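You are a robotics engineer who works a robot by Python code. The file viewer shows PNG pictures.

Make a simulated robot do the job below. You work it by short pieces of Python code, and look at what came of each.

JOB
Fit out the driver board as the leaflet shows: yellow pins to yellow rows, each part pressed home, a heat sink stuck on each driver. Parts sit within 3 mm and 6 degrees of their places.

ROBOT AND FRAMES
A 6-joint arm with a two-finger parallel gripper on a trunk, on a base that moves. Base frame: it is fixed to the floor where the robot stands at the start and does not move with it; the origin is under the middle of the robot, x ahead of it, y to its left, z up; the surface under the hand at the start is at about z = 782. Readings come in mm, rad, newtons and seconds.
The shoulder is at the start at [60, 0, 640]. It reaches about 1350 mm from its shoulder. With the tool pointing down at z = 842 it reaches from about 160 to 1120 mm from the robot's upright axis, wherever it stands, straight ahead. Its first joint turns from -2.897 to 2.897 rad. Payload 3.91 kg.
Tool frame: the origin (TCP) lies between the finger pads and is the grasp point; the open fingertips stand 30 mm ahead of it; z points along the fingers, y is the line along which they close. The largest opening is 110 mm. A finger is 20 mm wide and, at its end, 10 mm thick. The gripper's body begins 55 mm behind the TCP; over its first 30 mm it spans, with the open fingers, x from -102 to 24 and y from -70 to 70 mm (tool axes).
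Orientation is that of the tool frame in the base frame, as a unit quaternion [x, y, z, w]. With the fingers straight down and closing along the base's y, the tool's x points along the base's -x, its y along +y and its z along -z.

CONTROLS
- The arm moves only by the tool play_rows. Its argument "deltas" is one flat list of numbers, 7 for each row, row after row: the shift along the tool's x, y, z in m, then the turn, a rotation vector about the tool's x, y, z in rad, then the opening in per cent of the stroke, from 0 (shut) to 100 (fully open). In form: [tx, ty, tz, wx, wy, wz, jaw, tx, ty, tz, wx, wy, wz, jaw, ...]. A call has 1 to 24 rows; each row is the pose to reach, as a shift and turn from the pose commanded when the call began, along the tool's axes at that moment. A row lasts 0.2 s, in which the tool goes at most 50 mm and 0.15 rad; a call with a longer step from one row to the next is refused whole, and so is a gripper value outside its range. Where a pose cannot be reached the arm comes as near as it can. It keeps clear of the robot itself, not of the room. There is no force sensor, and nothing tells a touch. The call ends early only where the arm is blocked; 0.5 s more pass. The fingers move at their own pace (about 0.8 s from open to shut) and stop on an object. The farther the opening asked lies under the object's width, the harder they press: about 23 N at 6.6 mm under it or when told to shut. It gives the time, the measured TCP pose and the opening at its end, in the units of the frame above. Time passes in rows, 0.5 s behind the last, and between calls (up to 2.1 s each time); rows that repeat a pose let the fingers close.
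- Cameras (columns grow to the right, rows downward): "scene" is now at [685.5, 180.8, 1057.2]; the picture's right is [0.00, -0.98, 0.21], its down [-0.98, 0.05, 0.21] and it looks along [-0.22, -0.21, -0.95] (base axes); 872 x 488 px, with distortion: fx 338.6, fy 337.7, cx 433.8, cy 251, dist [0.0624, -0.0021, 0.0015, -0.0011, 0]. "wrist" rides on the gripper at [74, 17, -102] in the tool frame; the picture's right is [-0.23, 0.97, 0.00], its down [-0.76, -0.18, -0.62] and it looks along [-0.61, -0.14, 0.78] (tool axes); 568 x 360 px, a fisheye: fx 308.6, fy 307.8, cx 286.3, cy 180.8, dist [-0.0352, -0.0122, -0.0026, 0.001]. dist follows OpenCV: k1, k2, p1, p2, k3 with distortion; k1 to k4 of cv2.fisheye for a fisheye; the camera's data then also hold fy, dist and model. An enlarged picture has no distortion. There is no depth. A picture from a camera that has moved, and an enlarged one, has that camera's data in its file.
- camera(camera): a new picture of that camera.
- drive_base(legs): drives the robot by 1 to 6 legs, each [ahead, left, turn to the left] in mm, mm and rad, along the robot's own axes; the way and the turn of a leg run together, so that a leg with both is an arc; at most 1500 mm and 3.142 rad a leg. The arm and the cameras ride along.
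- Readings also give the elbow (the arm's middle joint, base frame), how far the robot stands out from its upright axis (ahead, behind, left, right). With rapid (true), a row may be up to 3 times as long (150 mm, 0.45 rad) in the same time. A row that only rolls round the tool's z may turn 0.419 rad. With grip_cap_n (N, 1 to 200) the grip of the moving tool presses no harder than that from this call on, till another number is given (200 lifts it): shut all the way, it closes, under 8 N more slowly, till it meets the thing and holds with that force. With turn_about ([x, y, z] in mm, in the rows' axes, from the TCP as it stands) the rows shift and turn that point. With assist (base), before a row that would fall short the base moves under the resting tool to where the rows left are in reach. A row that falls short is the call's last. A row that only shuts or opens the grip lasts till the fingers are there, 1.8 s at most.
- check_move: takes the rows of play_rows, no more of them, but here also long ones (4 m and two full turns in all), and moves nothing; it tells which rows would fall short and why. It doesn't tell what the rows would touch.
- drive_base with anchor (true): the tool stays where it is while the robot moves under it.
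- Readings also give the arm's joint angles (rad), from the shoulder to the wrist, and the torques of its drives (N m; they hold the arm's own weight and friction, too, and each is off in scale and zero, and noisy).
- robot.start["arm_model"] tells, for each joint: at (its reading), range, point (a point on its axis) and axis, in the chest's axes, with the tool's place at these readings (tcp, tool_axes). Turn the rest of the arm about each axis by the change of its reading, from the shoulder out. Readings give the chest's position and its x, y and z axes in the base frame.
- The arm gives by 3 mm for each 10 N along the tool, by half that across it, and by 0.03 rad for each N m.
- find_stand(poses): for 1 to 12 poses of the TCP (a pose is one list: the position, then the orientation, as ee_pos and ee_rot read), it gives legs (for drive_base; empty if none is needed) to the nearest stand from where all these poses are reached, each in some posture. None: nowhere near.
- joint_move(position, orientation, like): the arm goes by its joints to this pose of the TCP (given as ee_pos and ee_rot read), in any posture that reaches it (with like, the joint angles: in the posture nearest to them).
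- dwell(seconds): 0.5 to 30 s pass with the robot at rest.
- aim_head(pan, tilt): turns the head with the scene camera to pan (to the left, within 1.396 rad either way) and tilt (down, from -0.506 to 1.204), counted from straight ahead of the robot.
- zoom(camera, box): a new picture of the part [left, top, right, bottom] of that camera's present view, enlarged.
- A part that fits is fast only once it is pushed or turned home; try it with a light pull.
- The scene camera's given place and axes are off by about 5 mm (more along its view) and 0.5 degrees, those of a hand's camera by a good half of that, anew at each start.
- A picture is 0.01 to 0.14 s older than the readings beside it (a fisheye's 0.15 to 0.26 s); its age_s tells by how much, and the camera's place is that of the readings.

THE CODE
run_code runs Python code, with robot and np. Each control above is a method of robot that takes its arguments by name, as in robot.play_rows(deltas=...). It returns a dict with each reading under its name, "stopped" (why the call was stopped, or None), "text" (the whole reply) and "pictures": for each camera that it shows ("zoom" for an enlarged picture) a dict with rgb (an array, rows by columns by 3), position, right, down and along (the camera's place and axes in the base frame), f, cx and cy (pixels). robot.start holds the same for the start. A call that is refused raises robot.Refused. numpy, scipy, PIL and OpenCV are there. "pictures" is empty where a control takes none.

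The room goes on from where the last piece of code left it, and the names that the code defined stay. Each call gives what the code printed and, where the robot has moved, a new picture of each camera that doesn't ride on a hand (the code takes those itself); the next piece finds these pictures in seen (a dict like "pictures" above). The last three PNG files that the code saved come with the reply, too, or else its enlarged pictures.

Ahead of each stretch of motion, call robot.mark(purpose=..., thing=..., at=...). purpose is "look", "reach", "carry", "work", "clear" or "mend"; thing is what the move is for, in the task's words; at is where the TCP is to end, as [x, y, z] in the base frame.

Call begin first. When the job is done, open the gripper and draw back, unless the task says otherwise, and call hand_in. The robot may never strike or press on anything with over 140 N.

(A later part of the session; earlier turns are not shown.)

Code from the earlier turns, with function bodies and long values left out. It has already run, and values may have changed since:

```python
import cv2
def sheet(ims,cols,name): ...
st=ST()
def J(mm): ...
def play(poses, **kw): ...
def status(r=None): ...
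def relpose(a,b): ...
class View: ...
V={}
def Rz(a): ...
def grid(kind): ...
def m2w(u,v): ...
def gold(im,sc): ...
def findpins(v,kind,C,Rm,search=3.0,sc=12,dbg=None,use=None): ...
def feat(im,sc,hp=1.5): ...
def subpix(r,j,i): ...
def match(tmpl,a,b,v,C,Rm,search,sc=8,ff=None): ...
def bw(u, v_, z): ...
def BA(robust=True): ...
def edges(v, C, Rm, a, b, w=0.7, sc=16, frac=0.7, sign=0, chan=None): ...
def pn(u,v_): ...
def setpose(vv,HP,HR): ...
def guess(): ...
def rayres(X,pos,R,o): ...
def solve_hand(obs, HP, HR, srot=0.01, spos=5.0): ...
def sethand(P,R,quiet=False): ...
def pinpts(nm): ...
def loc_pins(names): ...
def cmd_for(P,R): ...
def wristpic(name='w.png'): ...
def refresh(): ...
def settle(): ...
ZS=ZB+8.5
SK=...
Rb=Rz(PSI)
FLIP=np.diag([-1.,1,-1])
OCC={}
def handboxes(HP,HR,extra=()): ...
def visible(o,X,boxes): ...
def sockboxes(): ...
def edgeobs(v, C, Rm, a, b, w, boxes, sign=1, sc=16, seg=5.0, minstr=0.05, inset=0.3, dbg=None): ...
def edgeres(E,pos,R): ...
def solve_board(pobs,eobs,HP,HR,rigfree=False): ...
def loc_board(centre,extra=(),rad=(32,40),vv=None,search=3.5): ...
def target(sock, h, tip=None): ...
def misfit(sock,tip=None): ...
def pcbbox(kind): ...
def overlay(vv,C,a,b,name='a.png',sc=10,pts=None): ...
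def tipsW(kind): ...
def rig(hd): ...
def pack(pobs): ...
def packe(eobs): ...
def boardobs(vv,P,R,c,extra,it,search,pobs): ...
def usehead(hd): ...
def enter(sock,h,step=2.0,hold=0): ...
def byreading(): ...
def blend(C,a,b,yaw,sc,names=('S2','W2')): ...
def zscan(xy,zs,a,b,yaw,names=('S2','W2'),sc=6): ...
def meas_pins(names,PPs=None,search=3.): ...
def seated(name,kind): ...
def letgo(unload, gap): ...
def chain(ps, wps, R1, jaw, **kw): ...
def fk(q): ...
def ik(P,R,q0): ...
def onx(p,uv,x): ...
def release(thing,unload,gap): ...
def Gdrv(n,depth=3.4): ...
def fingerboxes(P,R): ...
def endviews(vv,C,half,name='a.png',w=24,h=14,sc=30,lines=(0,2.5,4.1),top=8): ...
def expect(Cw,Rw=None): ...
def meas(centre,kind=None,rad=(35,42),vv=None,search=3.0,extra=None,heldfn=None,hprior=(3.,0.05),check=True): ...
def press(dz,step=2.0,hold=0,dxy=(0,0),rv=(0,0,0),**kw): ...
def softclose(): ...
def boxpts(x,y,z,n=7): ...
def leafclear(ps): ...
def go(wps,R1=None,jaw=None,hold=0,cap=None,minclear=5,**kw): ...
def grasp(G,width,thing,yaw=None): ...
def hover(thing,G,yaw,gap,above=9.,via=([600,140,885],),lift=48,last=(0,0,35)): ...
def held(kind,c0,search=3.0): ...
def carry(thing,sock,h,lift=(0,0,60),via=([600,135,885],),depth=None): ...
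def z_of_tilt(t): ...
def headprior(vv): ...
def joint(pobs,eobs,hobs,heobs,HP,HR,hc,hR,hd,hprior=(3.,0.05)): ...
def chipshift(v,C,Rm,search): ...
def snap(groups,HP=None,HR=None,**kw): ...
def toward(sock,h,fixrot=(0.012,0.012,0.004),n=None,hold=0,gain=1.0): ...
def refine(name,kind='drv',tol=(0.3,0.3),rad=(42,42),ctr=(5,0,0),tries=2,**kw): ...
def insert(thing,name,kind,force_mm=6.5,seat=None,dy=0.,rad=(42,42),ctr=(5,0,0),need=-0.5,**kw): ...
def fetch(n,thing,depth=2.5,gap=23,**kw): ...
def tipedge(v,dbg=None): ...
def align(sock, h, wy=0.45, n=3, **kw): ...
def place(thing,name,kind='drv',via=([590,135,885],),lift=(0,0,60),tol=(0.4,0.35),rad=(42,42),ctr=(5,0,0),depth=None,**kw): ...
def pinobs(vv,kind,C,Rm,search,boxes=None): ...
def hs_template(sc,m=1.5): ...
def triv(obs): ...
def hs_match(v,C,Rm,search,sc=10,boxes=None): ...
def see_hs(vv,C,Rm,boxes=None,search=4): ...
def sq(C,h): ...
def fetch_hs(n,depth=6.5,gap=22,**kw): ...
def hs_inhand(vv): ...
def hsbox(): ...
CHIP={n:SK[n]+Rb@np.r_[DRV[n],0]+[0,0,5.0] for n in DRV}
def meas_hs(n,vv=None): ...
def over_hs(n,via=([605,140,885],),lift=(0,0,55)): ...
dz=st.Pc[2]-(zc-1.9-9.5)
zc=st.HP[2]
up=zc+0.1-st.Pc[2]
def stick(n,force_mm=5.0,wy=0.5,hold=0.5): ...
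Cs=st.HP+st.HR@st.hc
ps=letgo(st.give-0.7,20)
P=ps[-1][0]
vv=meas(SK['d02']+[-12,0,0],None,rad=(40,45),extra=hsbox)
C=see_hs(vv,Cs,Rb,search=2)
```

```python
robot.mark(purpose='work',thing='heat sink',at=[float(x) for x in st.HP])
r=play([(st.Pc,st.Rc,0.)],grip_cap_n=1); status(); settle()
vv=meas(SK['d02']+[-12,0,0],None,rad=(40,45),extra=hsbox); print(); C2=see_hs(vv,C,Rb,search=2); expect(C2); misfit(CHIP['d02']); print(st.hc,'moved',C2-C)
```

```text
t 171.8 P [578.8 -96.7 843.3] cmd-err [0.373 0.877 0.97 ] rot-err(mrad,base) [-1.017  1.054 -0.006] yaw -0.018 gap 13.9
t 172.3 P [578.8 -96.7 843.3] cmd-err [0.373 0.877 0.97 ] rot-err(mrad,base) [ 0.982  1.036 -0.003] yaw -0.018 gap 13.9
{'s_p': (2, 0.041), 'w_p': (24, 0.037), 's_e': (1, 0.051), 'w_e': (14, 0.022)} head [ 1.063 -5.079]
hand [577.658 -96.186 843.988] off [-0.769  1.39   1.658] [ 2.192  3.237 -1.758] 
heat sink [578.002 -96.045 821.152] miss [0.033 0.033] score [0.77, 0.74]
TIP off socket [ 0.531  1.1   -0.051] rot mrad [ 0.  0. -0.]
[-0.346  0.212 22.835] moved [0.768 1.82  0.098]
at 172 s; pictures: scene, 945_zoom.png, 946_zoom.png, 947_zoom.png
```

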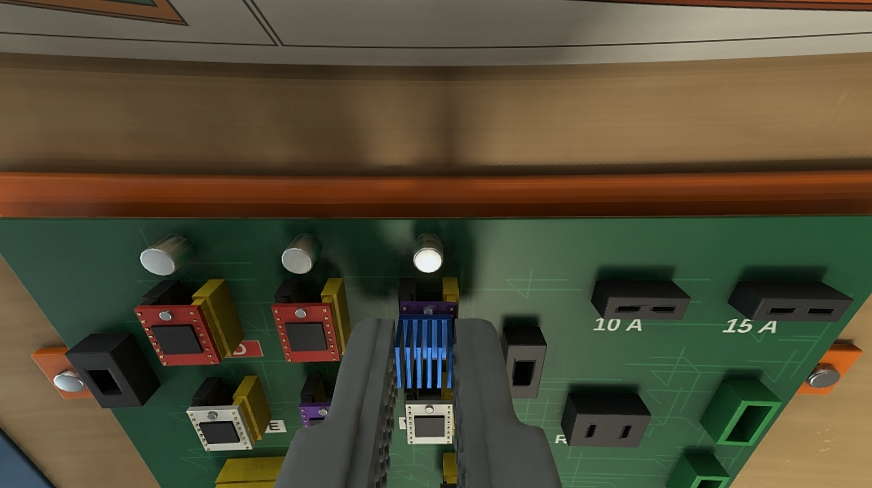

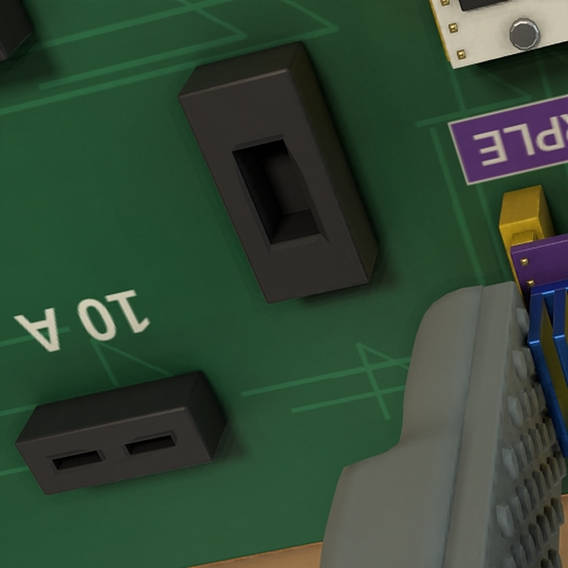

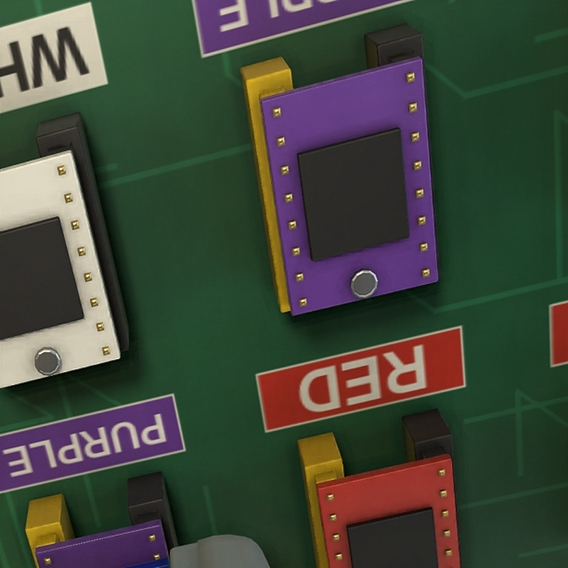

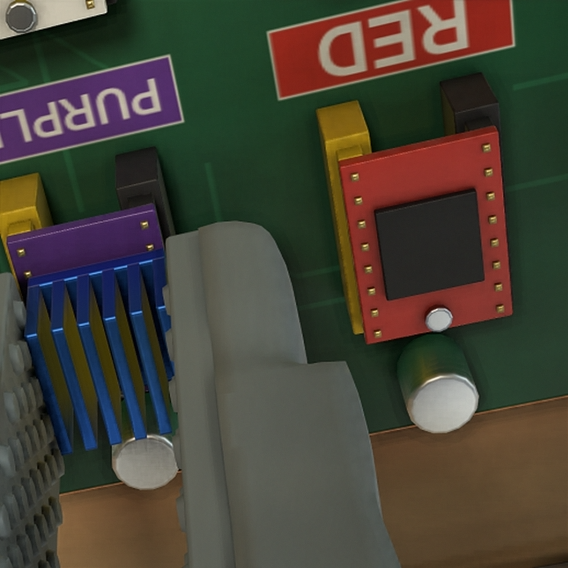

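```python
robot.mark(purpose='mend',thing='heat sink',at=[float(x) for x in st.HP+[-0.5,-1.1,0]])
P=st.Pc+[-0.4,-0.6,0]
play([((st.Pc+P)/2,st.Rc,0.),(P,st.Rc,0.)],grip_cap_n=5); settle(); byreading()
vv=meas(SK['d02']+[-12,0,0],None,rad=(40,45),extra=hsbox); print(); C=see_hs(vv,st.HP+st.HR@st.hc,Rb,search=2); expect(C); e,rv=misfit(CHIP['d02'])
assert np.hypot(e[0],e[1])<0.9
def toppress(C,newtons,secs,thing='heat sink',opening=20):
    # fingers open round the part now: rise, shut above it, press on its top
    top=C[2]+30.9; robot.mark(purpose='work',thing=thing,at=[float(C[0]),float(C[1]),float(top)])
    P0=st.Pc.copy(); P1=np.r_[P0[:2],top+2.5-1.0]; P2=np.r_[P0[:2],top-1.9-0.3*newtons]
    ps=[(P0,st.Rc,J(opening))] if st.jaw<J(opening)-1 else []
    ps+=[(P0+(P1-P0)*a,st.Rc,J(opening)) for a in(0.3,0.75,1.0)]+[(P1,st.Rc,J(opening)),(P1,st.Rc,J(2))]
    n=int(np.ceil((P1[2]-P2[2])/3.)); ps+=[(P1+(P2-P1)*k/n,st.Rc,J(2)) for k in range(1,n+1)]
    play(ps,grip_cap_n=200); st.r=robot.dwell(seconds=secs); status(); print(st.r['joint torques'])
toppress(C,42,4.0)
byreading(); st.HP,st.HR=guess(); expect(C)
vv=meas(SK['d02']+[-12,0,0],None,rad=(40,45),extra=hsbox); print('give',st.off[2]-1.9)
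endviews(st.vv,np.r_[C[:2],CHIP['d02'][2]],7.0,lines=(0,12),top=13,h=20,sc=20,name='b.png')
```

```text
t 173.5 P [578.  -98.7 843.2] cmd-err [-0.027 -0.523  0.87 ] rot-err(mrad,base) [ 3.003  3.013 -2.005] yaw -0.02 gap 13.9
{'s_p': (2, 0.044), 'w_p': (24, 0.031), 's_e': (2, 0.049), 'w_e': (14, 0.024)} head [ 1.009 -5.318]
hand [576.398 -97.585 844.035] off [-1.629  0.592  1.705] [ 4.069  4.466 -1.749] 
heat sink [576.766 -97.435 821.159] miss [0.039 0.039] score [0.75, 0.73]
TIP off socket [-0.68  -0.312 -0.044] rot mrad [-0.  0. -0.]
t 180.9 P [577.9 -97.8 852.2] cmd-err [-0.127  0.377 14.641] rot-err(mrad,base) [ 0.985  1.031 -2.003] yaw -0.02 gap 0.0
[-0.48, -2.47, -1.14, -5.42, 0.16, -0.47, -0.05]
{'s_p': (4, 0.069), 'w_p': (24, 0.035), 's_e': (9, 0.023), 'w_e': (15, 0.028)} head [ 0.908 -5.089]
hand [576.872 -98.113 851.596] off [-1.156  0.063 14.036] [ 3.028  3.355 -0.961] give 12.136464787779778
at 181 s; pictures: scene, b.png
```

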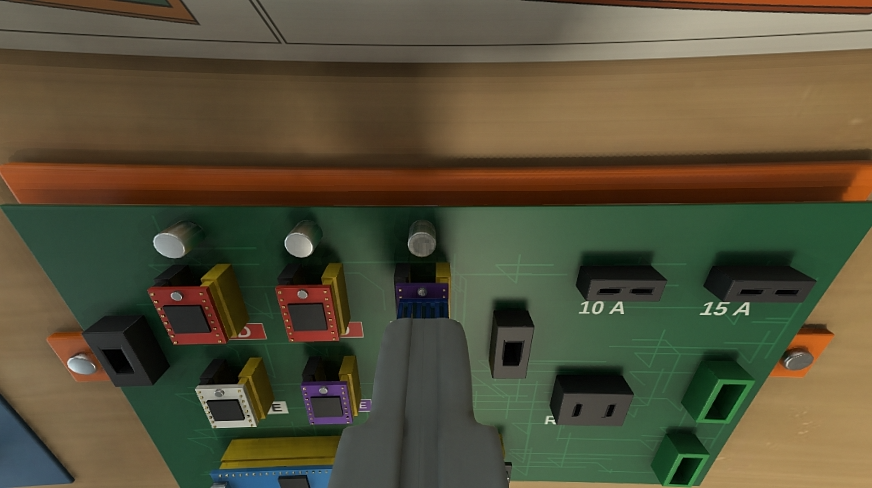

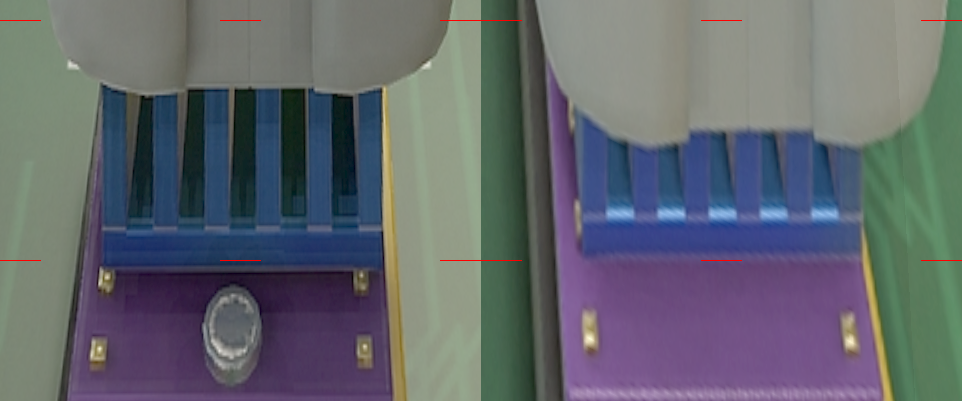

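```python
robot.mark(purpose='work',thing='heat sink',at=[float(x) for x in C+[0,0,24]])
P0=st.Pc.copy(); P1=np.r_[P0[:2],853.0]; P2=np.r_[P0[0],P0[1]+0.4,C[2]+24-1.9]
ps=[(P0+(P1-P0)*a,st.Rc,J(2)) for a in(0.3,0.6,0.85,1.0)]+[(P1,st.Rc,J(2)),(P1,st.Rc,J(21))]+[(P1+(P2-P1)*a,st.Rc,J(21)) for a in(0.35,0.8,1.0)]
play(ps); settle(); byreading(); st.HP,st.HR=guess(); expect(C)
vv=meas(SK['d02']+[-12,0,0],None,rad=(40,45),extra=hsbox); print(); C=see_hs(vv,C,Rb,search=2); expect(C); misfit(CHIP['d02']); print(st.hc)
r=play([(st.Pc,st.Rc,0.)],grip_cap_n=1); settle()
vv=meas(SK['d02']+[-12,0,0],None,rad=(40,45),extra=hsbox); print(); C2=see_hs(vv,C,Rb,search=2); expect(C2); misfit(CHIP['d02']); print(st.hc,'moved',C2-C)
```

```text
t 183.9 P [577.6 -99.1 843.5] cmd-err [-0.427 -1.323  0.241] rot-err(mrad,base) [ 4.931 -5.004 -1.982] yaw -0.02 gap 20.9
{'s_p': (2, 0.012), 'w_p': (24, 0.037), 'w_e': (14, 0.039)} head [ 0.921 -5.189]
hand [577.116 -98.533 844.097] off [-0.911 -0.757  0.838] [ 3.498 -1.261 -1.556] 
heat sink [576.933 -97.564 820.954] miss [0.047 0.047] score [0.79, 0.86]
TIP off socket [-0.51  -0.439 -0.25 ] rot mrad [-0. -0. -0.]
[ 0.301  0.998 23.141]
t 185.7 P [577.3 -98.7 843.6] cmd-err [-0.727 -0.923  0.341] rot-err(mrad,base) [ 4.964 -1.     0.008] yaw -0.018 gap 13.8
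{'s_p': (2, 0.024), 'w_p': (25, 0.031), 's_e': (1, 0.042), 'w_e': (15, 0.02)} head [ 0.972 -5.284]
hand [576.75  -98.146 844.283] off [-1.278 -0.37   1.024] [ 5.547  1.745 -0.915] 
heat sink [576.682 -97.999 820.971] miss [0.038 0.038] score [0.75, 0.74]
TIP off socket [-0.754 -0.878 -0.233] rot mrad [ 0. -0. -0.]
[ 0.099  0.133 23.312] moved [-0.251 -0.434  0.017]
at 186 s; pictures: scene, 987_zoom.png, 988_zoom.png, 989_zoom.png
```

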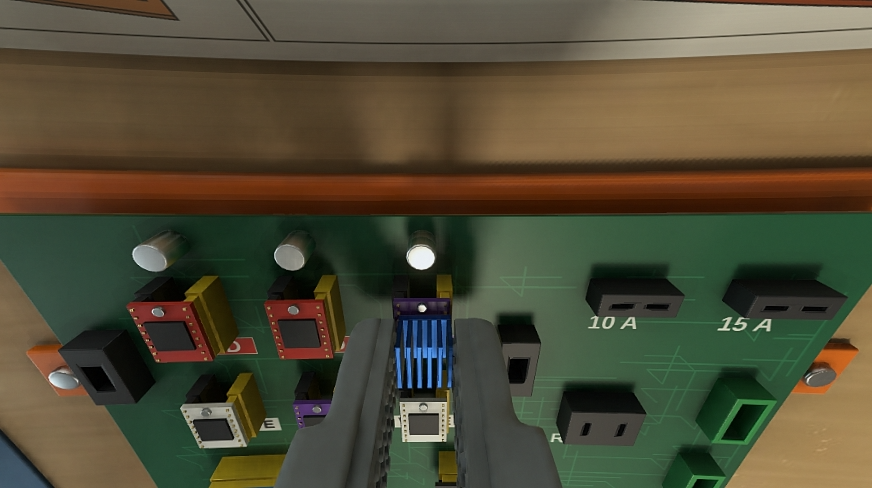

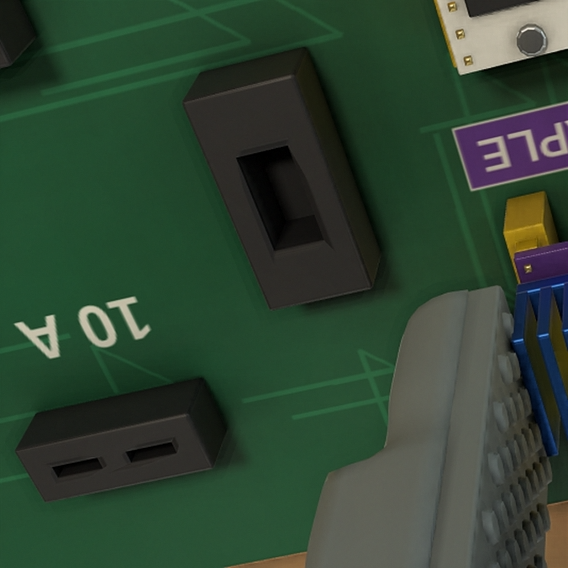

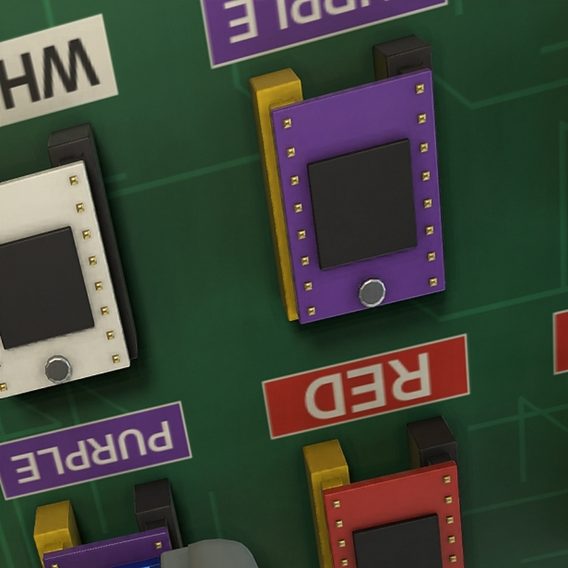

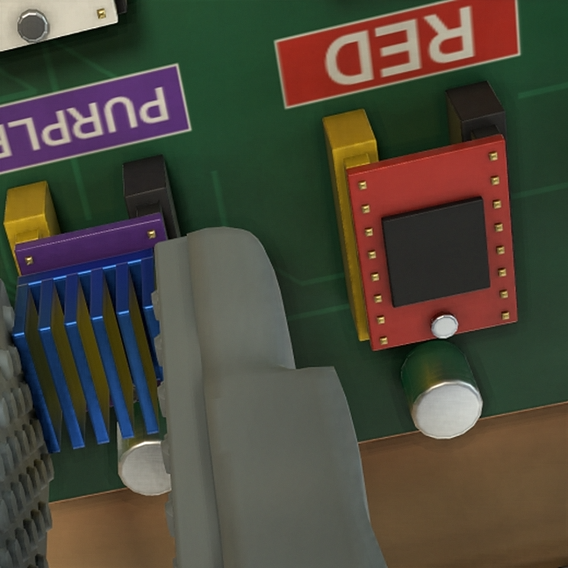

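```python
P0=st.Pc.copy()
play([(P0+[0.1,0.1,1.0],st.Rc,0.),(P0+[0.2,0.2,2.0],st.Rc,0.)]); settle()
vv=meas(SK['d02']+[-12,0,0],None,rad=(40,45),extra=hsbox); print(); C3=see_hs(vv,C2+[0,0,0.8],Rb,search=3); expect(C3); misfit(CHIP['d02']); print(st.hc,'moved',C3-C2)
endviews(st.vv,np.r_[C3[:2],CHIP['d02'][2]],7.0,lines=(0,12),top=13,h=20,sc=20,name='b.png')
```

```text
t 187.1 P [577.3 -98.5 845.5] cmd-err [-0.927 -0.923  0.241] rot-err(mrad,base) [ 4.964 -1.     0.008] yaw -0.018 gap 13.8
{'s_p': (2, 0.052), 'w_p': (23, 0.033), 's_e': (2, 0.036), 'w_e': (14, 0.026)} head [ 1.006 -5.15 ]
hand [577.266 -97.832 845.875] off [-0.961 -0.256  0.615] [ 7.527  1.996 -0.926] 
heat sink [577.175 -97.639 822.582] miss [0.038 0.038] score [0.75, 0.73]
TIP off socket [-0.267 -0.51   1.378] rot mrad [-0. -0.  0.]
[ 0.117  0.132 23.293] moved [0.493 0.359 1.611]
at 187 s; pictures: scene, b.png
```

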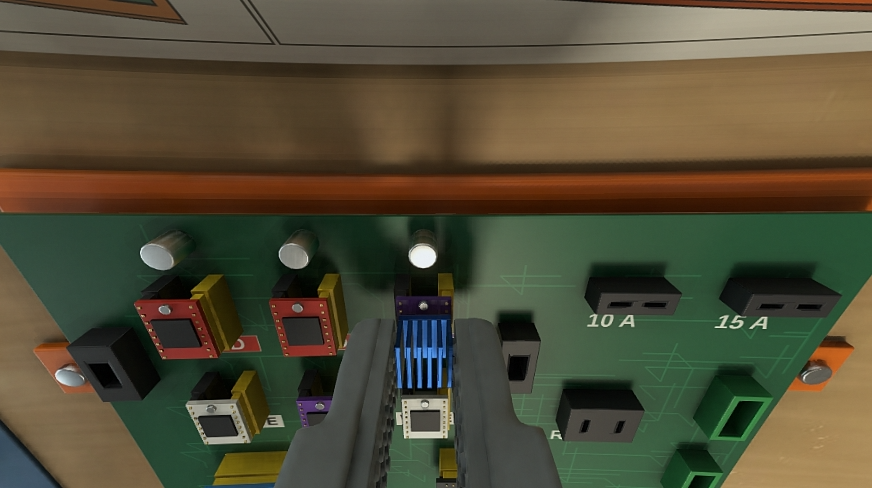

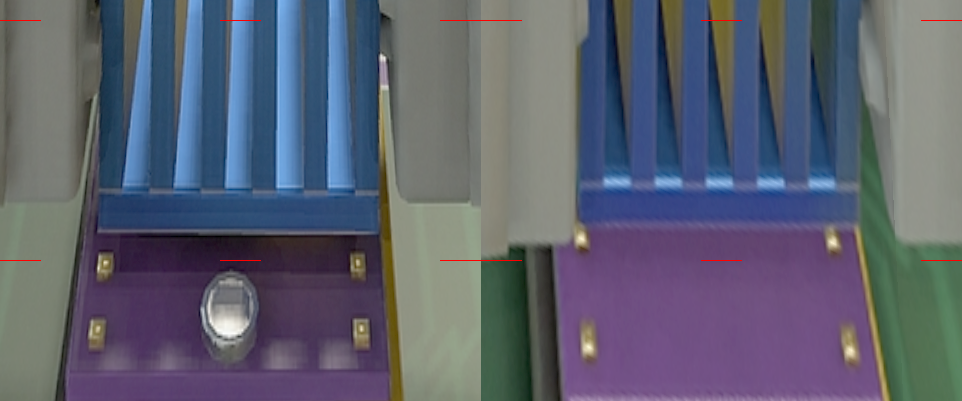

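```python
def setdown(n,force_mm=3.5,wy=0.5):
    sock=CHIP[n]; robot.mark(purpose='carry',thing='heat sink',at=[float(x) for x in target(sock,0)[0]])
    Rw=st.HR@st.hR; tipw=st.HP+st.HR@st.hc+Rw@st.tip
    back=(1-wy)*(np.array([-1.15,-0.2,0])-st.off)*[1,1,0]; d=sock-back-tipw; dz=d[2]-force_mm+(st.off[2]-1.9)
    ps=[(st.Pc+d*[a,a,b],st.Rc,st.jaw) for a,b in((0.6,0.15),(1,0.45),(1,0.8))]
    ps+=[(st.Pc+[d[0],d[1],d[2]*0.8+(dz-d[2]*0.8)*k/2],st.Rc,st.jaw) for k in(1,2)]
    play(ps,grip_cap_n=200); settle(); byreading()
    e,rv=meas_hs(n); st.give=st.off[2]-1.9; print('give',st.give)
    return np.hypot(e[0],e[1])<1.3 and abs(e[2])<0.4 and abs(rv).max()<0.04
def presson(n,newtons=28,secs=1.0):
    C=st.HP+st.HR@st.hc; top=C[2]+30.9; robot.mark(purpose='work',thing='heat sink',at=[float(C[0]),float(C[1]),float(top)])
    P0=st.Pc+[0,0,max(st.give-1.0,0)]; P1=np.r_[P0[:2],top+2.5-1.0]; P2=np.r_[P0[:2],top-1.9-0.3*newtons]
    ps=[(P0,st.Rc,st.jaw),(P0,st.Rc,J(21))]+[(P0+(P1-P0)*a,st.Rc,J(21)) for a in(0.3,0.75,1.0)]+[(P1,st.Rc,J(21)),(P1,st.Rc,J(2))]
    k=int(np.ceil((P1[2]-P2[2])/3.2)); ps+=[(P1+(P2-P1)*i/k,st.Rc,J(2)) for i in range(1,k+1)]
    play(ps); st.r=robot.dwell(seconds=secs); status(); byreading(); st.HP,st.HR=guess(); expect(C)
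    meas(SK[n]+[-12,0,0],None,rad=(40,45),extra=hsbox); print('give',st.off[2]-1.9); assert abs(st.HP[2]-top)<0.9
    endviews(st.vv,np.r_[CHIP[n][:2],CHIP[n][2]],7.0,lines=(0,12),top=13,h=20,sc=16,name='b.png')
    OCC['hs'+n]=(C-[0,0,6],Rb,np.array([7.6,7.6,6.2]))
st.hR=FLIP.copy()
ok=setdown('d02',wy=0.9); print(ok)
if ok: presson('d02')
```

```text
t 188.8 P [577.  -97.6 843.2] cmd-err [-1.51  -0.492  4.104] rot-err(mrad,base) [ 2.964 -0.982  0.005] yaw -0.018 gap 13.1
{'s_p': (2, 0.039), 'w_p': (24, 0.033), 's_e': (1, 0.066), 'w_e': (14, 0.02)} head [ 0.982 -5.007]
hand [576.864 -97.037 844.294] off [-1.647  0.071  5.197] [ 4.171  1.27  -0.97 ] 
heat sink [576.783 -96.926 821.032] miss [0.028 0.028] score [0.71, 0.83]
held [ 0.123  0.128 23.261]
TIP off socket [-0.651  0.187 -0.171] rot mrad [-0.8   -1.743 -0.973]
give 3.297414874354081
True
t 192.9 P [579.1 -96.9 850.9] cmd-err [0.59  0.208 9.268] rot-err(mrad,base) [ 3.018  5.018 -0.01 ] yaw -0.018 gap 0.0
{'s_p': (2, 0.056), 'w_p': (25, 0.027), 's_e': (10, 0.02), 'w_e': (15, 0.021)} head [ 1.003 -5.264]
hand [577.694 -96.294 851.883] off [-0.817  0.814 10.251] [ 4.457  7.304 -0.959] give 8.350841399754449
at 193 s; pictures: scene, b.png
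```

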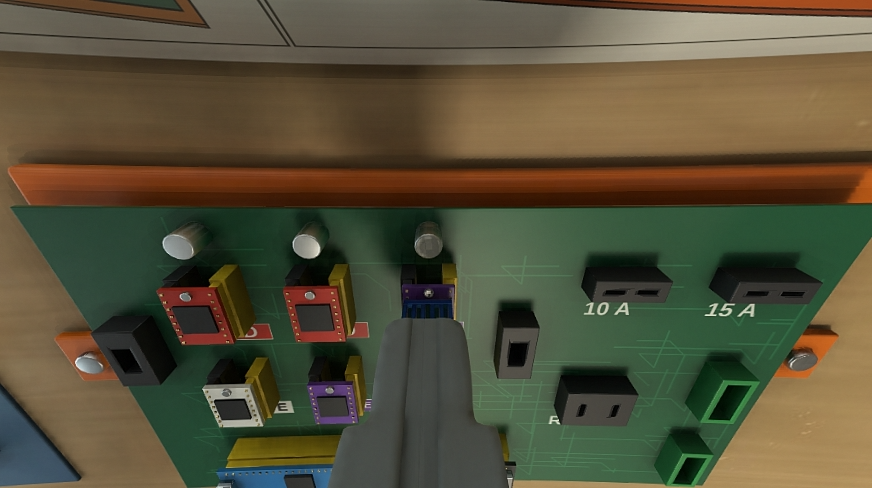

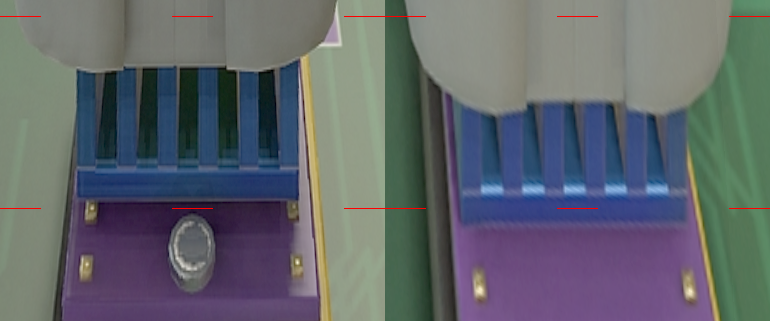

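```python
def do_hs(src,dst,via1=([600,140,890],),via2=([605,140,885],),lift2=(0,0,55),**kw):
    fetch_hs(src,via=via1,lift=56,**kw)
    assert abs(st.hc[0])<2.5 and 21<st.hc[2]<25.5
    e,rv=over_hs(dst,via=via2,lift=lift2); assert np.hypot(e[0],e[1])<3.5 and 1<e[2]<5.5
    ok=setdown(dst); print(ok)
    if ok: presson(dst)
    return ok
OFFM=np.array([-1.7,1.0,1.9]); OFFB=np.array([-0.9,-0.3,1.9])
do_hs('hs_b','d01')
```

```text
leaflet clearance 19.6
t 196.2 P [657.9 194.6 827.2] cmd-err [0.046 1.649 1.101] rot-err(mrad,base) [ 1.972 -2.979 -2.99 ] yaw -0.018 gap 21.8
t 196.7 P [658.3 192.2 829.1] cmd-err [ 0.446 -0.751  3.001] rot-err(mrad,base) [ 1.972 -2.979 -2.99 ] yaw -0.018 gap 21.8
heat sink [655.868 193.479 792.502] miss [0.007 0.007] score [0.89, 0.86]
off [-1.414  1.471  2.898]
soft 198.4 13.7
t 198.9 P [657.6 192.9 815.8] cmd-err [0.032 0.421 1.698] rot-err(mrad,base) [1.998 1.045 4.998] yaw -0.01 gap 13.0
heat sink [655.732 194.117 793.948] miss [0.011 0.011] score [0.81, 0.68]
held [ 0.424  0.16  23.052]
leaflet clearance 15.2
t 202.2 P [581.1 -61.9 846.8] cmd-err [1.908 1.036 1.245] rot-err(mrad,base) [ 2.985  1.013 -2.   ] yaw -0.02 gap 13.0
t 202.7 P [581.1 -61.8 846.8] cmd-err [1.908 1.136 1.245] rot-err(mrad,base) [ 2.985  1.013 -2.   ] yaw -0.02 gap 13.0
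{'w_p': (22, 0.03), 'w_e': (2, 0.041)} head [ 1.    -5.358]
hand [579.642 -61.482 847.306] off [0.45  1.453 1.752] [ 1.37   4.943 -1.091] 
heat sink [579.028 -61.405 824.216] miss [0.03 0.03] score [0.74, 0.83]
held [ 0.572  0.15  23.091]
TIP off socket [1.105 1.64  3.013] rot mrad [-3.666  1.88  -1.081]
t 204.3 P [580.8 -62.3 843. ] cmd-err [1.942 1.428 4.106] rot-err(mrad,base) [ 4.967 -1.005 -1.992] yaw -0.02 gap 13.0
{'w_p': (25, 0.028), 'w_e': (4, 0.056)} head [ 1.    -5.338]
hand [578.645 -62.872 844.091] off [-0.213  0.856  5.197] [ 2.786  2.442 -1.123] 
heat sink [578.095 -62.752 821.01 ] miss [0.026 0.026] score [0.75, 0.85]
held [ 0.566  0.16  23.08 ]
TIP off socket [ 0.226  0.293 -0.193] rot mrad [-2.205 -0.595 -1.121]
give 3.2969662865313922
True
t 208.3 P [579.8 -61.7 851.5] cmd-err [0.942 2.028 9.89 ] rot-err(mrad,base) [ 2.967 -0.987 -1.995] yaw -0.02 gap 0.1
{'s_p': (3, 0.071), 'w_p': (24, 0.036), 'w_e': (4, 0.057)} head [ 0.394 -4.793]
hand [577.76  -62.671 851.882] off [-1.098  1.057 10.271] [ 3.853  2.41  -0.809] give 8.37111322000178
at 208 s; pictures: scene, b.png
```

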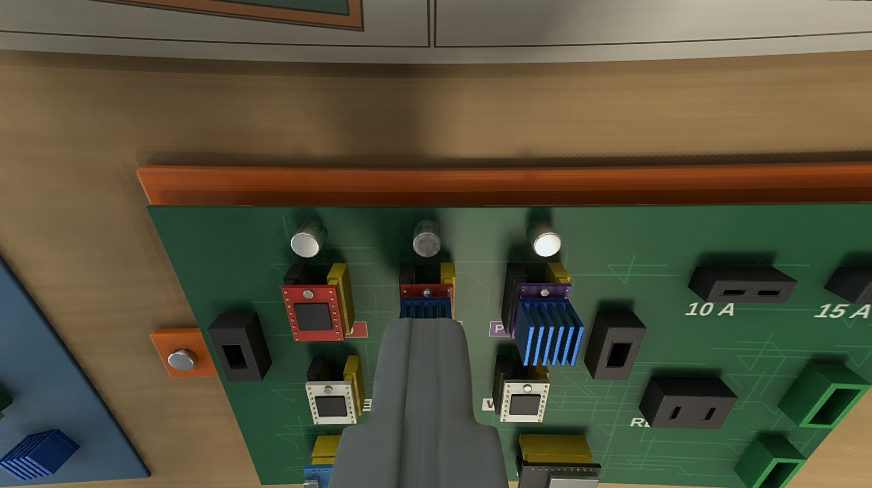

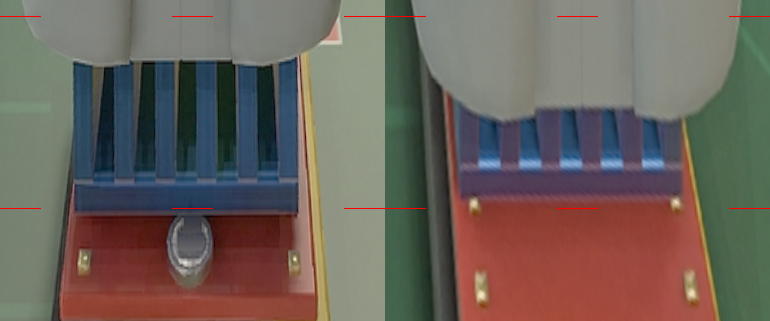

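```python
OFFB=np.array([-0.5,0.2,1.8])
do_hs('hs_c','d00')
```

```text
leaflet clearance 18.9
t 212.2 P [652.5 312.4 828.7] cmd-err [-1.496 -1.202  2.625] rot-err(mrad,base) [ 4.    1.02 -0.  ] yaw -0.02 gap 22.1
t 212.7 P [652.5 312.3 828.7] cmd-err [-1.496 -1.302  2.625] rot-err(mrad,base) [ 4.    1.02 -0.  ] yaw -0.02 gap 22.1
heat sink [652.792 315.162 792.925] miss [0.005 0.005] score [0.81, 0.87]
off [-2.196  0.441  2.451]
soft 215.0 13.7
t 215.7 P [654.9 315.4 815.5] cmd-err [0.408 1.238 0.975] rot-err(mrad,base) [-2.039 -2.92   0.008] yaw -0.02 gap 12.8
heat sink [652.219 314.759 793.828] miss [0.024 0.024] score [0.71, 0.72]
held [ 0.08   0.155 23.147]
leaflet clearance 15.5
t 219.6 P [578.7 -31.  846.8] cmd-err [-0.259 -1.598  1.05 ] rot-err(mrad,base) [ 0.985  1.031 -2.003] yaw -0.02 gap 12.8
t 220.1 P [578.4 -31.3 846.7] cmd-err [-0.559 -1.898  0.95 ] rot-err(mrad,base) [ 0.985  1.031 -2.003] yaw -0.02 gap 12.8
{'w_p': (22, 0.02), 's_e': (3, 0.025), 'w_e': (6, 0.043)} head [ 0.693 -4.269]
hand [577.831 -30.209 847.333] off [-1.127 -0.808  1.583] [ 3.757  6.433 -0.713] 
heat sink [577.425 -30.062 824.273] miss [0.041 0.041] score [0.75, 0.86]
held [ 0.331  0.17  23.062]
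TIP off socket [-0.979 -1.049  3.069] rot mrad [-1.306  3.412 -0.702]
t 221.9 P [578.6 -29.8 843.7] cmd-err [-1.368 -1.126  4.836] rot-err(mrad,base) [ 1.003  3.031 -2.008] yaw -0.02 gap 12.8
{'w_p': (21, 0.031), 's_e': (1, 0.05), 'w_e': (6, 0.055)} head [ 0.456 -4.038]
hand [578.863 -28.244 843.962] off [-1.104  0.43   5.098] [ 3.267  8.037 -1.112] 
heat sink [578.429 -28.074 820.994] miss [0.055 0.055] score [0.75, 0.85]
held [ 0.323  0.203 22.969]
TIP off socket [-0.03   0.95  -0.209] rot mrad [-1.825  5.008 -1.097]
give 3.1977223686865046
True
t 225.8 P [579.5 -29.3 851.2] cmd-err [-0.468 -0.626  9.606] rot-err(mrad,base) [ 2.931 -4.986 -1.985] yaw -0.02 gap 0.1
{'s_p': (1, 0.042), 'w_p': (22, 0.027), 's_e': (6, 0.034), 'w_e': (6, 0.053)} head [ 0.556 -4.11 ]
hand [579.098 -27.975 851.662] off [-0.869  0.699 10.068] [ 2.652 -0.034 -1.271] give 8.168020837700487
at 226 s; pictures: scene, b.png
```

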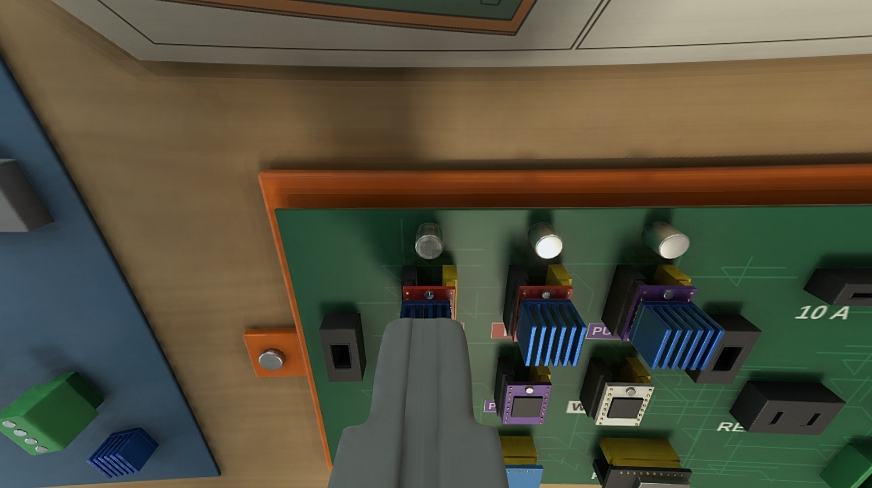

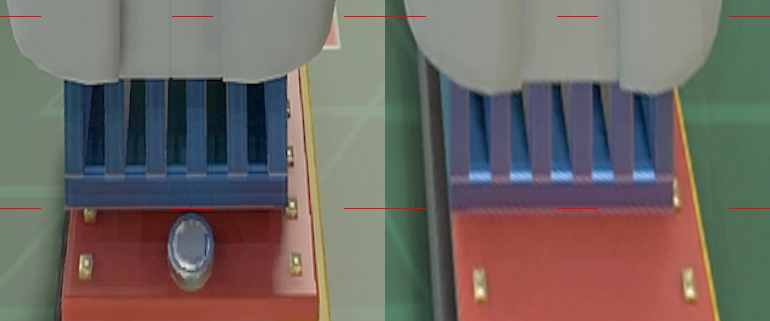

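```python
assert 'hsd00' in OCC
do_hs('hs_d','d12',via1=([590,140,892],),via2=([585,140,888],),lift2=(0,0,62))
```

```text
leaflet clearance 18.0
t 229.5 P [588.7 313.4 828.8] cmd-err [ 0.582 -0.753  2.78 ] rot-err(mrad,base) [ 5.99  -1.     0.006] yaw -0.01 gap 22.2
t 230.0 P [588.7 313.5 828.7] cmd-err [ 0.582 -0.653  2.68 ] rot-err(mrad,base) [ 3.99  -0.99   0.005] yaw -0.01 gap 22.2
heat sink [586.082 316.376 792.115] miss [0.02 0.02] score [0.81, 0.79]
off [-1.364 -0.223  3.205]
soft 231.9 13.4
t 232.7 P [589.1 313.5 815.9] cmd-err [ 1.318 -1.876  2.185] rot-err(mrad,base) [-2.     1.04  -0.004] yaw -0.01 gap 12.9
heat sink [586.282 315.35  794.732] miss [0.057 0.057] score [0.75, 0.54]
held [ 0.138  0.196 22.188]
leaflet clearance 42.7
t 236.9 P [538.4 -95.7 846. ] cmd-err [0.267 1.113 1.208] rot-err(mrad,base) [ 2.946 -2.981  0.01 ] yaw -0.018 gap 12.9
t 237.4 P [538.4 -95.7 846.1] cmd-err [0.267 1.113 1.308] rot-err(mrad,base) [ 2.946 -2.981  0.01 ] yaw -0.018 gap 12.9
{'s_p': (5, 0.029), 'w_p': (28, 0.043), 's_e': (6, 0.028), 'w_e': (4, 0.026)} head [ 1.005 -4.815]
hand [537.942 -95.762 845.745] off [-0.191  1.052  0.953] [ 6.08   2.294 -1.899] 
heat sink [537.649 -95.584 823.616] miss [0.024 0.024] score [0.72, 0.81]
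held [ 0.312  0.148 22.129]
TIP off socket [0.143 0.847 2.412] rot mrad [ 1.09  -0.682 -1.902]
t 239.0 P [539.2 -96.  842.1] cmd-err [0.746 1.032 4.167] rot-err(mrad,base) [ 2.928 -4.981  0.015] yaw -0.018 gap 12.9
{'s_p': (6, 0.045), 'w_p': (28, 0.036), 's_e': (6, 0.028), 'w_e': (6, 0.023)} head [ 1.028 -4.708]
hand [537.593 -96.105 843.106] off [-0.861  0.927  5.174] [ 5.465  1.441 -1.68 ] 
heat sink [537.306 -95.935 820.99 ] miss [0.021 0.021] score [0.72, 0.8]
held [ 0.325  0.153 22.116]
TIP off socket [-0.183  0.482 -0.213] rot mrad [ 0.49  -1.546 -1.685]
give 3.2735591855632493
True
t 243.0 P [537.4 -97.5 851.9] cmd-err [-1.054 -0.468 10.31 ] rot-err(mrad,base) [ 8.985  0.959 -1.991] yaw -0.02 gap 0.0
{'s_p': (11, 0.025), 'w_p': (28, 0.05), 's_e': (6, 0.035), 'w_e': (4, 0.042)} head [ 0.943 -4.665]
hand [536.921 -97.007 851.773] off [-1.533  0.024 10.183] [11.701  4.862 -0.956] give 8.282900270327536
at 243 s; pictures: scene, b.png
```

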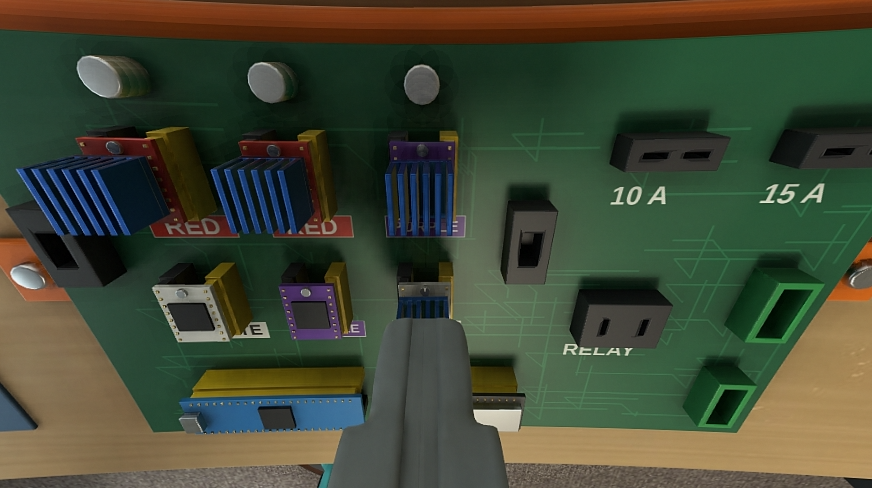

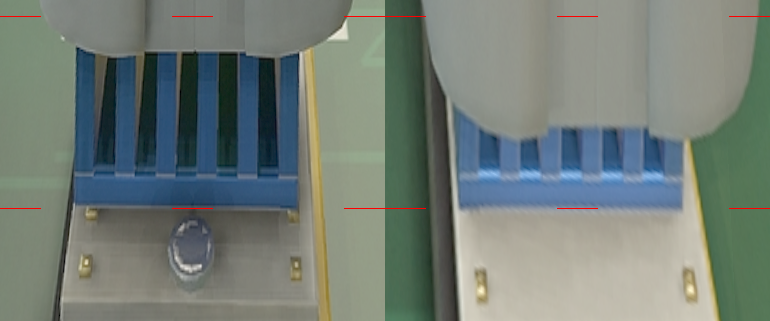

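```python
OFFM=np.array([-1.7,0.6,2.4]); OFFB=np.array([-0.7,0.1,1.6])
do_hs('hs_e','d11',via1=(),via2=(),lift2=(0,0,72),last=(0,0,60),gap=21)
```

```text
leaflet clearance 54.1
t 247.0 P [491.5 322.  828.6] cmd-err [0.81  1.657 2.833] rot-err(mrad,base) [ 1.966 -0.926  1.007] yaw -0.034 gap 20.9
t 247.5 P [491.6 322.  828.5] cmd-err [0.91  1.657 2.733] rot-err(mrad,base) [ 1.966 -0.926  1.007] yaw -0.034 gap 20.9
heat sink [487.951 319.846 792.753] miss [0.028 0.028] score [0.87, 0.79]
off [-0.661  1.697  3.315]
soft 249.2 13.8
t 250.1 P [489.6 320.4 816.1] cmd-err [-0.051  1.154  2.247] rot-err(mrad,base) [-1.998  1.143  0.999] yaw -0.034 gap 13.0
heat sink [489.676 321.158 794.677] miss [0.05 0.05] score [0.76, 0.67]
held [-0.678  0.239 22.49 ]
leaflet clearance 50.7
t 254.0 P [537.1 -63.7 847.5] cmd-err [-0.97  -1.042  2.207] rot-err(mrad,base) [ 6.985  0.977 -1.994] yaw -0.02 gap 13.0
t 254.5 P [537.1 -63.6 847.5] cmd-err [-0.97  -0.942  2.207] rot-err(mrad,base) [ 8.985  0.959 -1.991] yaw -0.02 gap 13.0
{'s_p': (1, 0.007), 'w_p': (20, 0.039), 'w_e': (3, 0.038)} head [ 0.515 -4.868]
hand [536.862 -63.135 847.022] off [-1.208 -0.477  1.729] [ 9.839  5.727 -1.396] 
heat sink [537.385 -62.812 824.584] miss [0.062 0.062] score [0.75, 0.86]
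held [-0.58   0.225 22.438]
TIP off socket [-0.692 -0.436  3.381] rot mrad [ 4.787  2.817 -1.397]
t 256.2 P [539.4 -61.8 841.4] cmd-err [0.66  0.574 3.159] rot-err(mrad,base) [ 8.985  0.959 -1.991] yaw -0.02 gap 13.0
{'s_p': (1, 0.019), 'w_p': (21, 0.034), 'w_e': (3, 0.05)} head [ 0.512 -4.977]
hand [537.26  -62.295 843.579] off [-1.48   0.079  5.337] [ 9.832  2.156 -0.865] 
heat sink [537.884 -61.96  821.135] miss [0.064 0.064] score [0.74, 0.85]
held [-0.601  0.237 22.446]
TIP off socket [-0.165  0.426 -0.068] rot mrad [ 4.845 -0.755 -0.874]
give 3.4374052787885376
True
t 260.2 P [538.5 -62.8 851.1] cmd-err [-0.24  -0.426  9.365] rot-err(mrad,base) [7.    2.982 0.001] yaw -0.018 gap 0.0
{'s_p': (3, 0.032), 'w_p': (20, 0.036), 'w_e': (3, 0.055)} head [ 0.428 -4.612]
hand [537.458 -62.171 851.776] off [-1.282  0.203 10.041] [ 8.769  8.552 -1.73 ] give 8.141343888540723
at 260 s; pictures: scene, b.png
```

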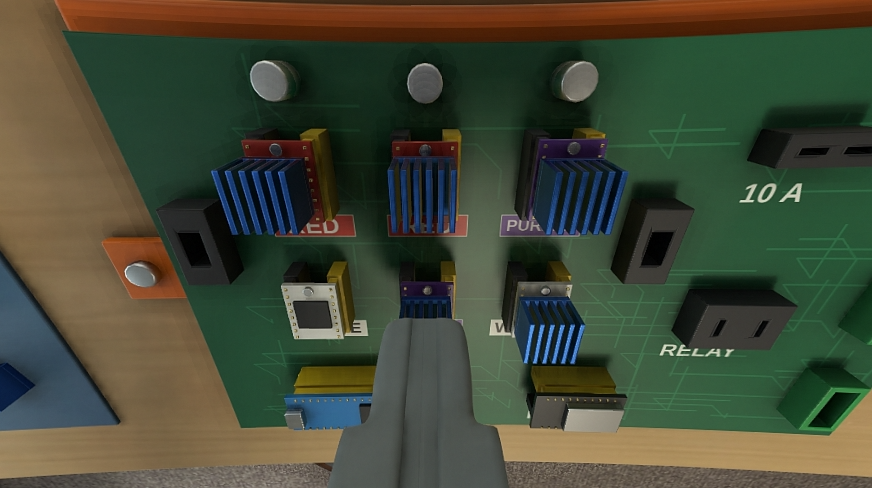

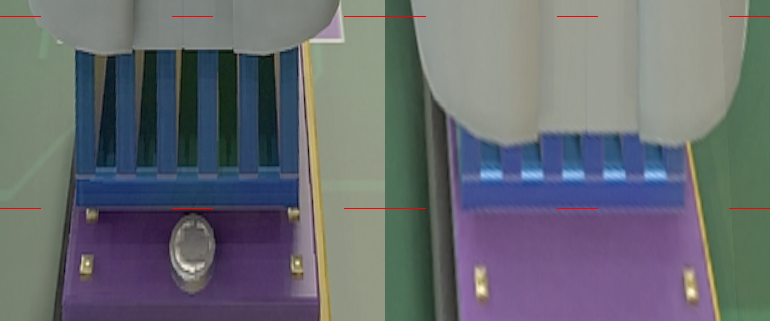

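```python
OFFM=np.array([-1.3,0.8,2.6])
do_hs('hs_f','d10',via1=(),via2=(),lift2=(0,0,62),last=(0,0,45))
```

```text
leaflet clearance 54.0
t 262.5 P [490.6 112.1 826.5] cmd-err [-0.131  1.456  1.07 ] rot-err(mrad,base) [ 4.013  0.776 -1.557] yaw 0.2184 gap 22.2
t 263.0 P [490.5 111.9 826.7] cmd-err [-0.231  1.256  1.27 ] rot-err(mrad,base) [ 4.013  0.776 -1.557] yaw 0.2184 gap 22.2
heat sink [490.002 111.152 794.504] miss [0.097 0.097] score [0.78, 0.82]
off [-1.871  1.091  1.626]
soft 264.6 13.6
t 265.1 P [490.2 111.  816.8] cmd-err [-1.102  0.648  1.396] rot-err(mrad,base) [ 3.793  2.764 -1.563] yaw 0.2184 gap 13.0
heat sink [489.206 111.512 793.964] miss [0.103 0.103] score [0.69, 0.62]
held [ 0.205  0.116 23.066]
leaflet clearance 49.8
t 267.2 P [539.5 -26.2 848. ] cmd-err [0.093 2.355 2.131] rot-err(mrad,base) [ 4.961 -0.995  2.008] yaw -0.016 gap 13.0
t 267.7 P [539.4 -26.2 847.8] cmd-err [-0.007  2.355  1.931] rot-err(mrad,base) [ 4.961 -0.995  2.008] yaw -0.016 gap 13.0
{'w_p': (18, 0.02), 's_e': (6, 0.04)} head [ 0.678 -4.782]
hand [537.702 -26.084 848.189] off [-1.706  2.471  2.32 ] [5.851 3.792 1.762] 
heat sink [537.448 -25.889 825.216] miss [0.035 0.035] score [0.75, 0.85]
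held [ 0.239  0.171 22.974]
TIP off socket [-1.111  2.437  4.012] rot mrad [0.839 0.802 1.762]
t 269.3 P [539.2 -27.4 843.4] cmd-err [-0.996  2.276  4.623] rot-err(mrad,base) [6.982 0.982 0.006] yaw -0.018 gap 13.0
{'s_p': (1, 0.056), 'w_p': (20, 0.027), 's_e': (6, 0.025)} head [ 0.723 -4.783]
hand [538.447 -28.476 844.118] off [-1.749  1.199  5.341] [8.985 4.996 1.884] 
heat sink [538.157 -28.201 821.117] miss [0.039 0.039] score [0.74, 0.83]
held [ 0.246  0.18  23.003]
TIP off socket [-0.375  0.176 -0.086] rot mrad [3.951 2.063 1.883]
give 3.441434156735204
True
t 273.4 P [540.1 -29.6 851.9] cmd-err [-0.096  0.076 10.183] rot-err(mrad,base) [ 6.946 -3.017  0.016] yaw -0.018 gap 0.0
{'s_p': (6, 0.016), 'w_p': (20, 0.024), 's_e': (6, 0.037), 'w_e': (6, 0.054)} head [ 0.559 -4.718]
hand [538.706 -29.764 851.792] off [-1.49  -0.088 10.075] [ 9.429 -0.444  1.699] give 8.17545026019261
at 273 s; pictures: scene, b.png
```

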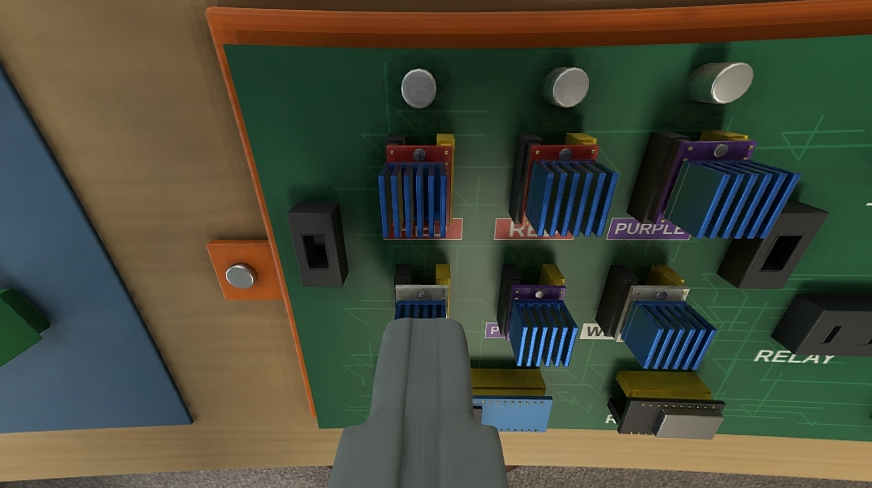

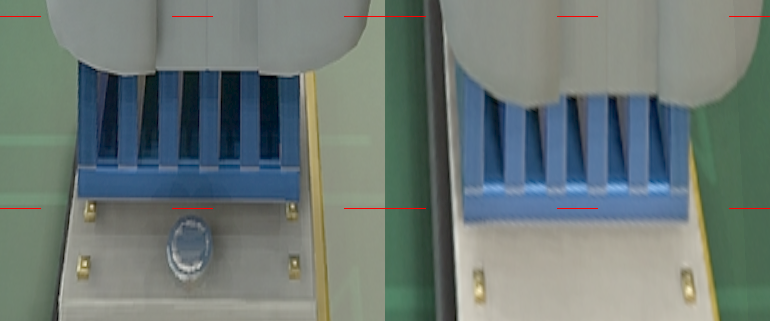

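```python
def fit_top(C,yw,a,b,names,w=1.2,sign=0):
    C=np.array(C,float)
    for it in range(3):
        obs=[];sz=[]
        for vn in names:
            e,im=edges(V[vn],C,Rz(yw),a,b,w=w if it==0 else 0.5,sign=sign,frac=0.6); obs.append((V[vn].pos,C+Rz(yw)@[(e[2]+e[3])/2,(e[0]+e[1])/2,0])); sz.append((e[0]-e[1],e[2]-e[3]))
        C,e=triv(obs)
    return C,e,np.array(sz)
TOP={}; ims=[]
for n,C,yw,a,b in(('f15',[611.8,159.5,802.6],-0.018,18.6,4.8),('f10',[610.8,111.8,802.6],-0.018,18.6,4.8),('relay',[617.3,209.4,813.6],-0.018,22.6,15.2),('term_a',[659.5,117.7,803.3],-0.01,11.5,20.5),('term_b',[526.0,117.3,803.3],0.18,11.5,20.5)):
    C,e,sz=fit_top(C,yw,a,b,('S2','W2','S4','W4','S3')); TOP[n]=np.r_[C,yw]; print(n,C,e,sz.round(2).tolist())
    for vn in('S2','S3','W4','W2'):
        im=V[vn].patch(C,36,36,10,Rz(yw),usebase=True)[0].copy(); cv2.rectangle(im,(int(180-a*5),int(180-b*5)),(int(180+a*5),int(180+b*5)),(255,0,255),1); ims.append(im)
sheet(ims,4,'a.png')
```

```text
f15 [611.802 159.594 802.137] [0.137 0.146 0.058 0.073 0.093] [[18.32, 4.65], [18.25, 4.82], [17.9, 3.92], [18.81, 4.78], [17.93, 3.91]]
f10 [610.946 111.604 802.2  ] [0.126 0.083 0.106 0.115 0.064] [[18.73, 4.65], [18.63, 4.82], [18.25, 3.88], [18.63, 4.76], [17.96, 3.92]]
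relay [617.501 209.271 814.013] [0.304 0.018 0.082 0.05  0.172] [[22.11, 14.98], [23.04, 15.03], [22.91, 14.87], [22.96, 15.01], [22.85, 14.9]]
term_a [659.452 117.872 803.224] [0.199 0.083 0.126 0.069 0.269] [[11.54, 20.61], [11.76, 20.72], [11.92, 20.36], [11.7, 20.56], [11.45, 19.97]]
term_b [525.958 117.544 802.937] [0.013 0.248 0.113 0.22  0.542] [[11.17, 20.96], [11.81, 21.17], [11.15, 20.61], [11.7, 20.81], [11.5, 20.5]]
at 273 s; pictures: a.png
```

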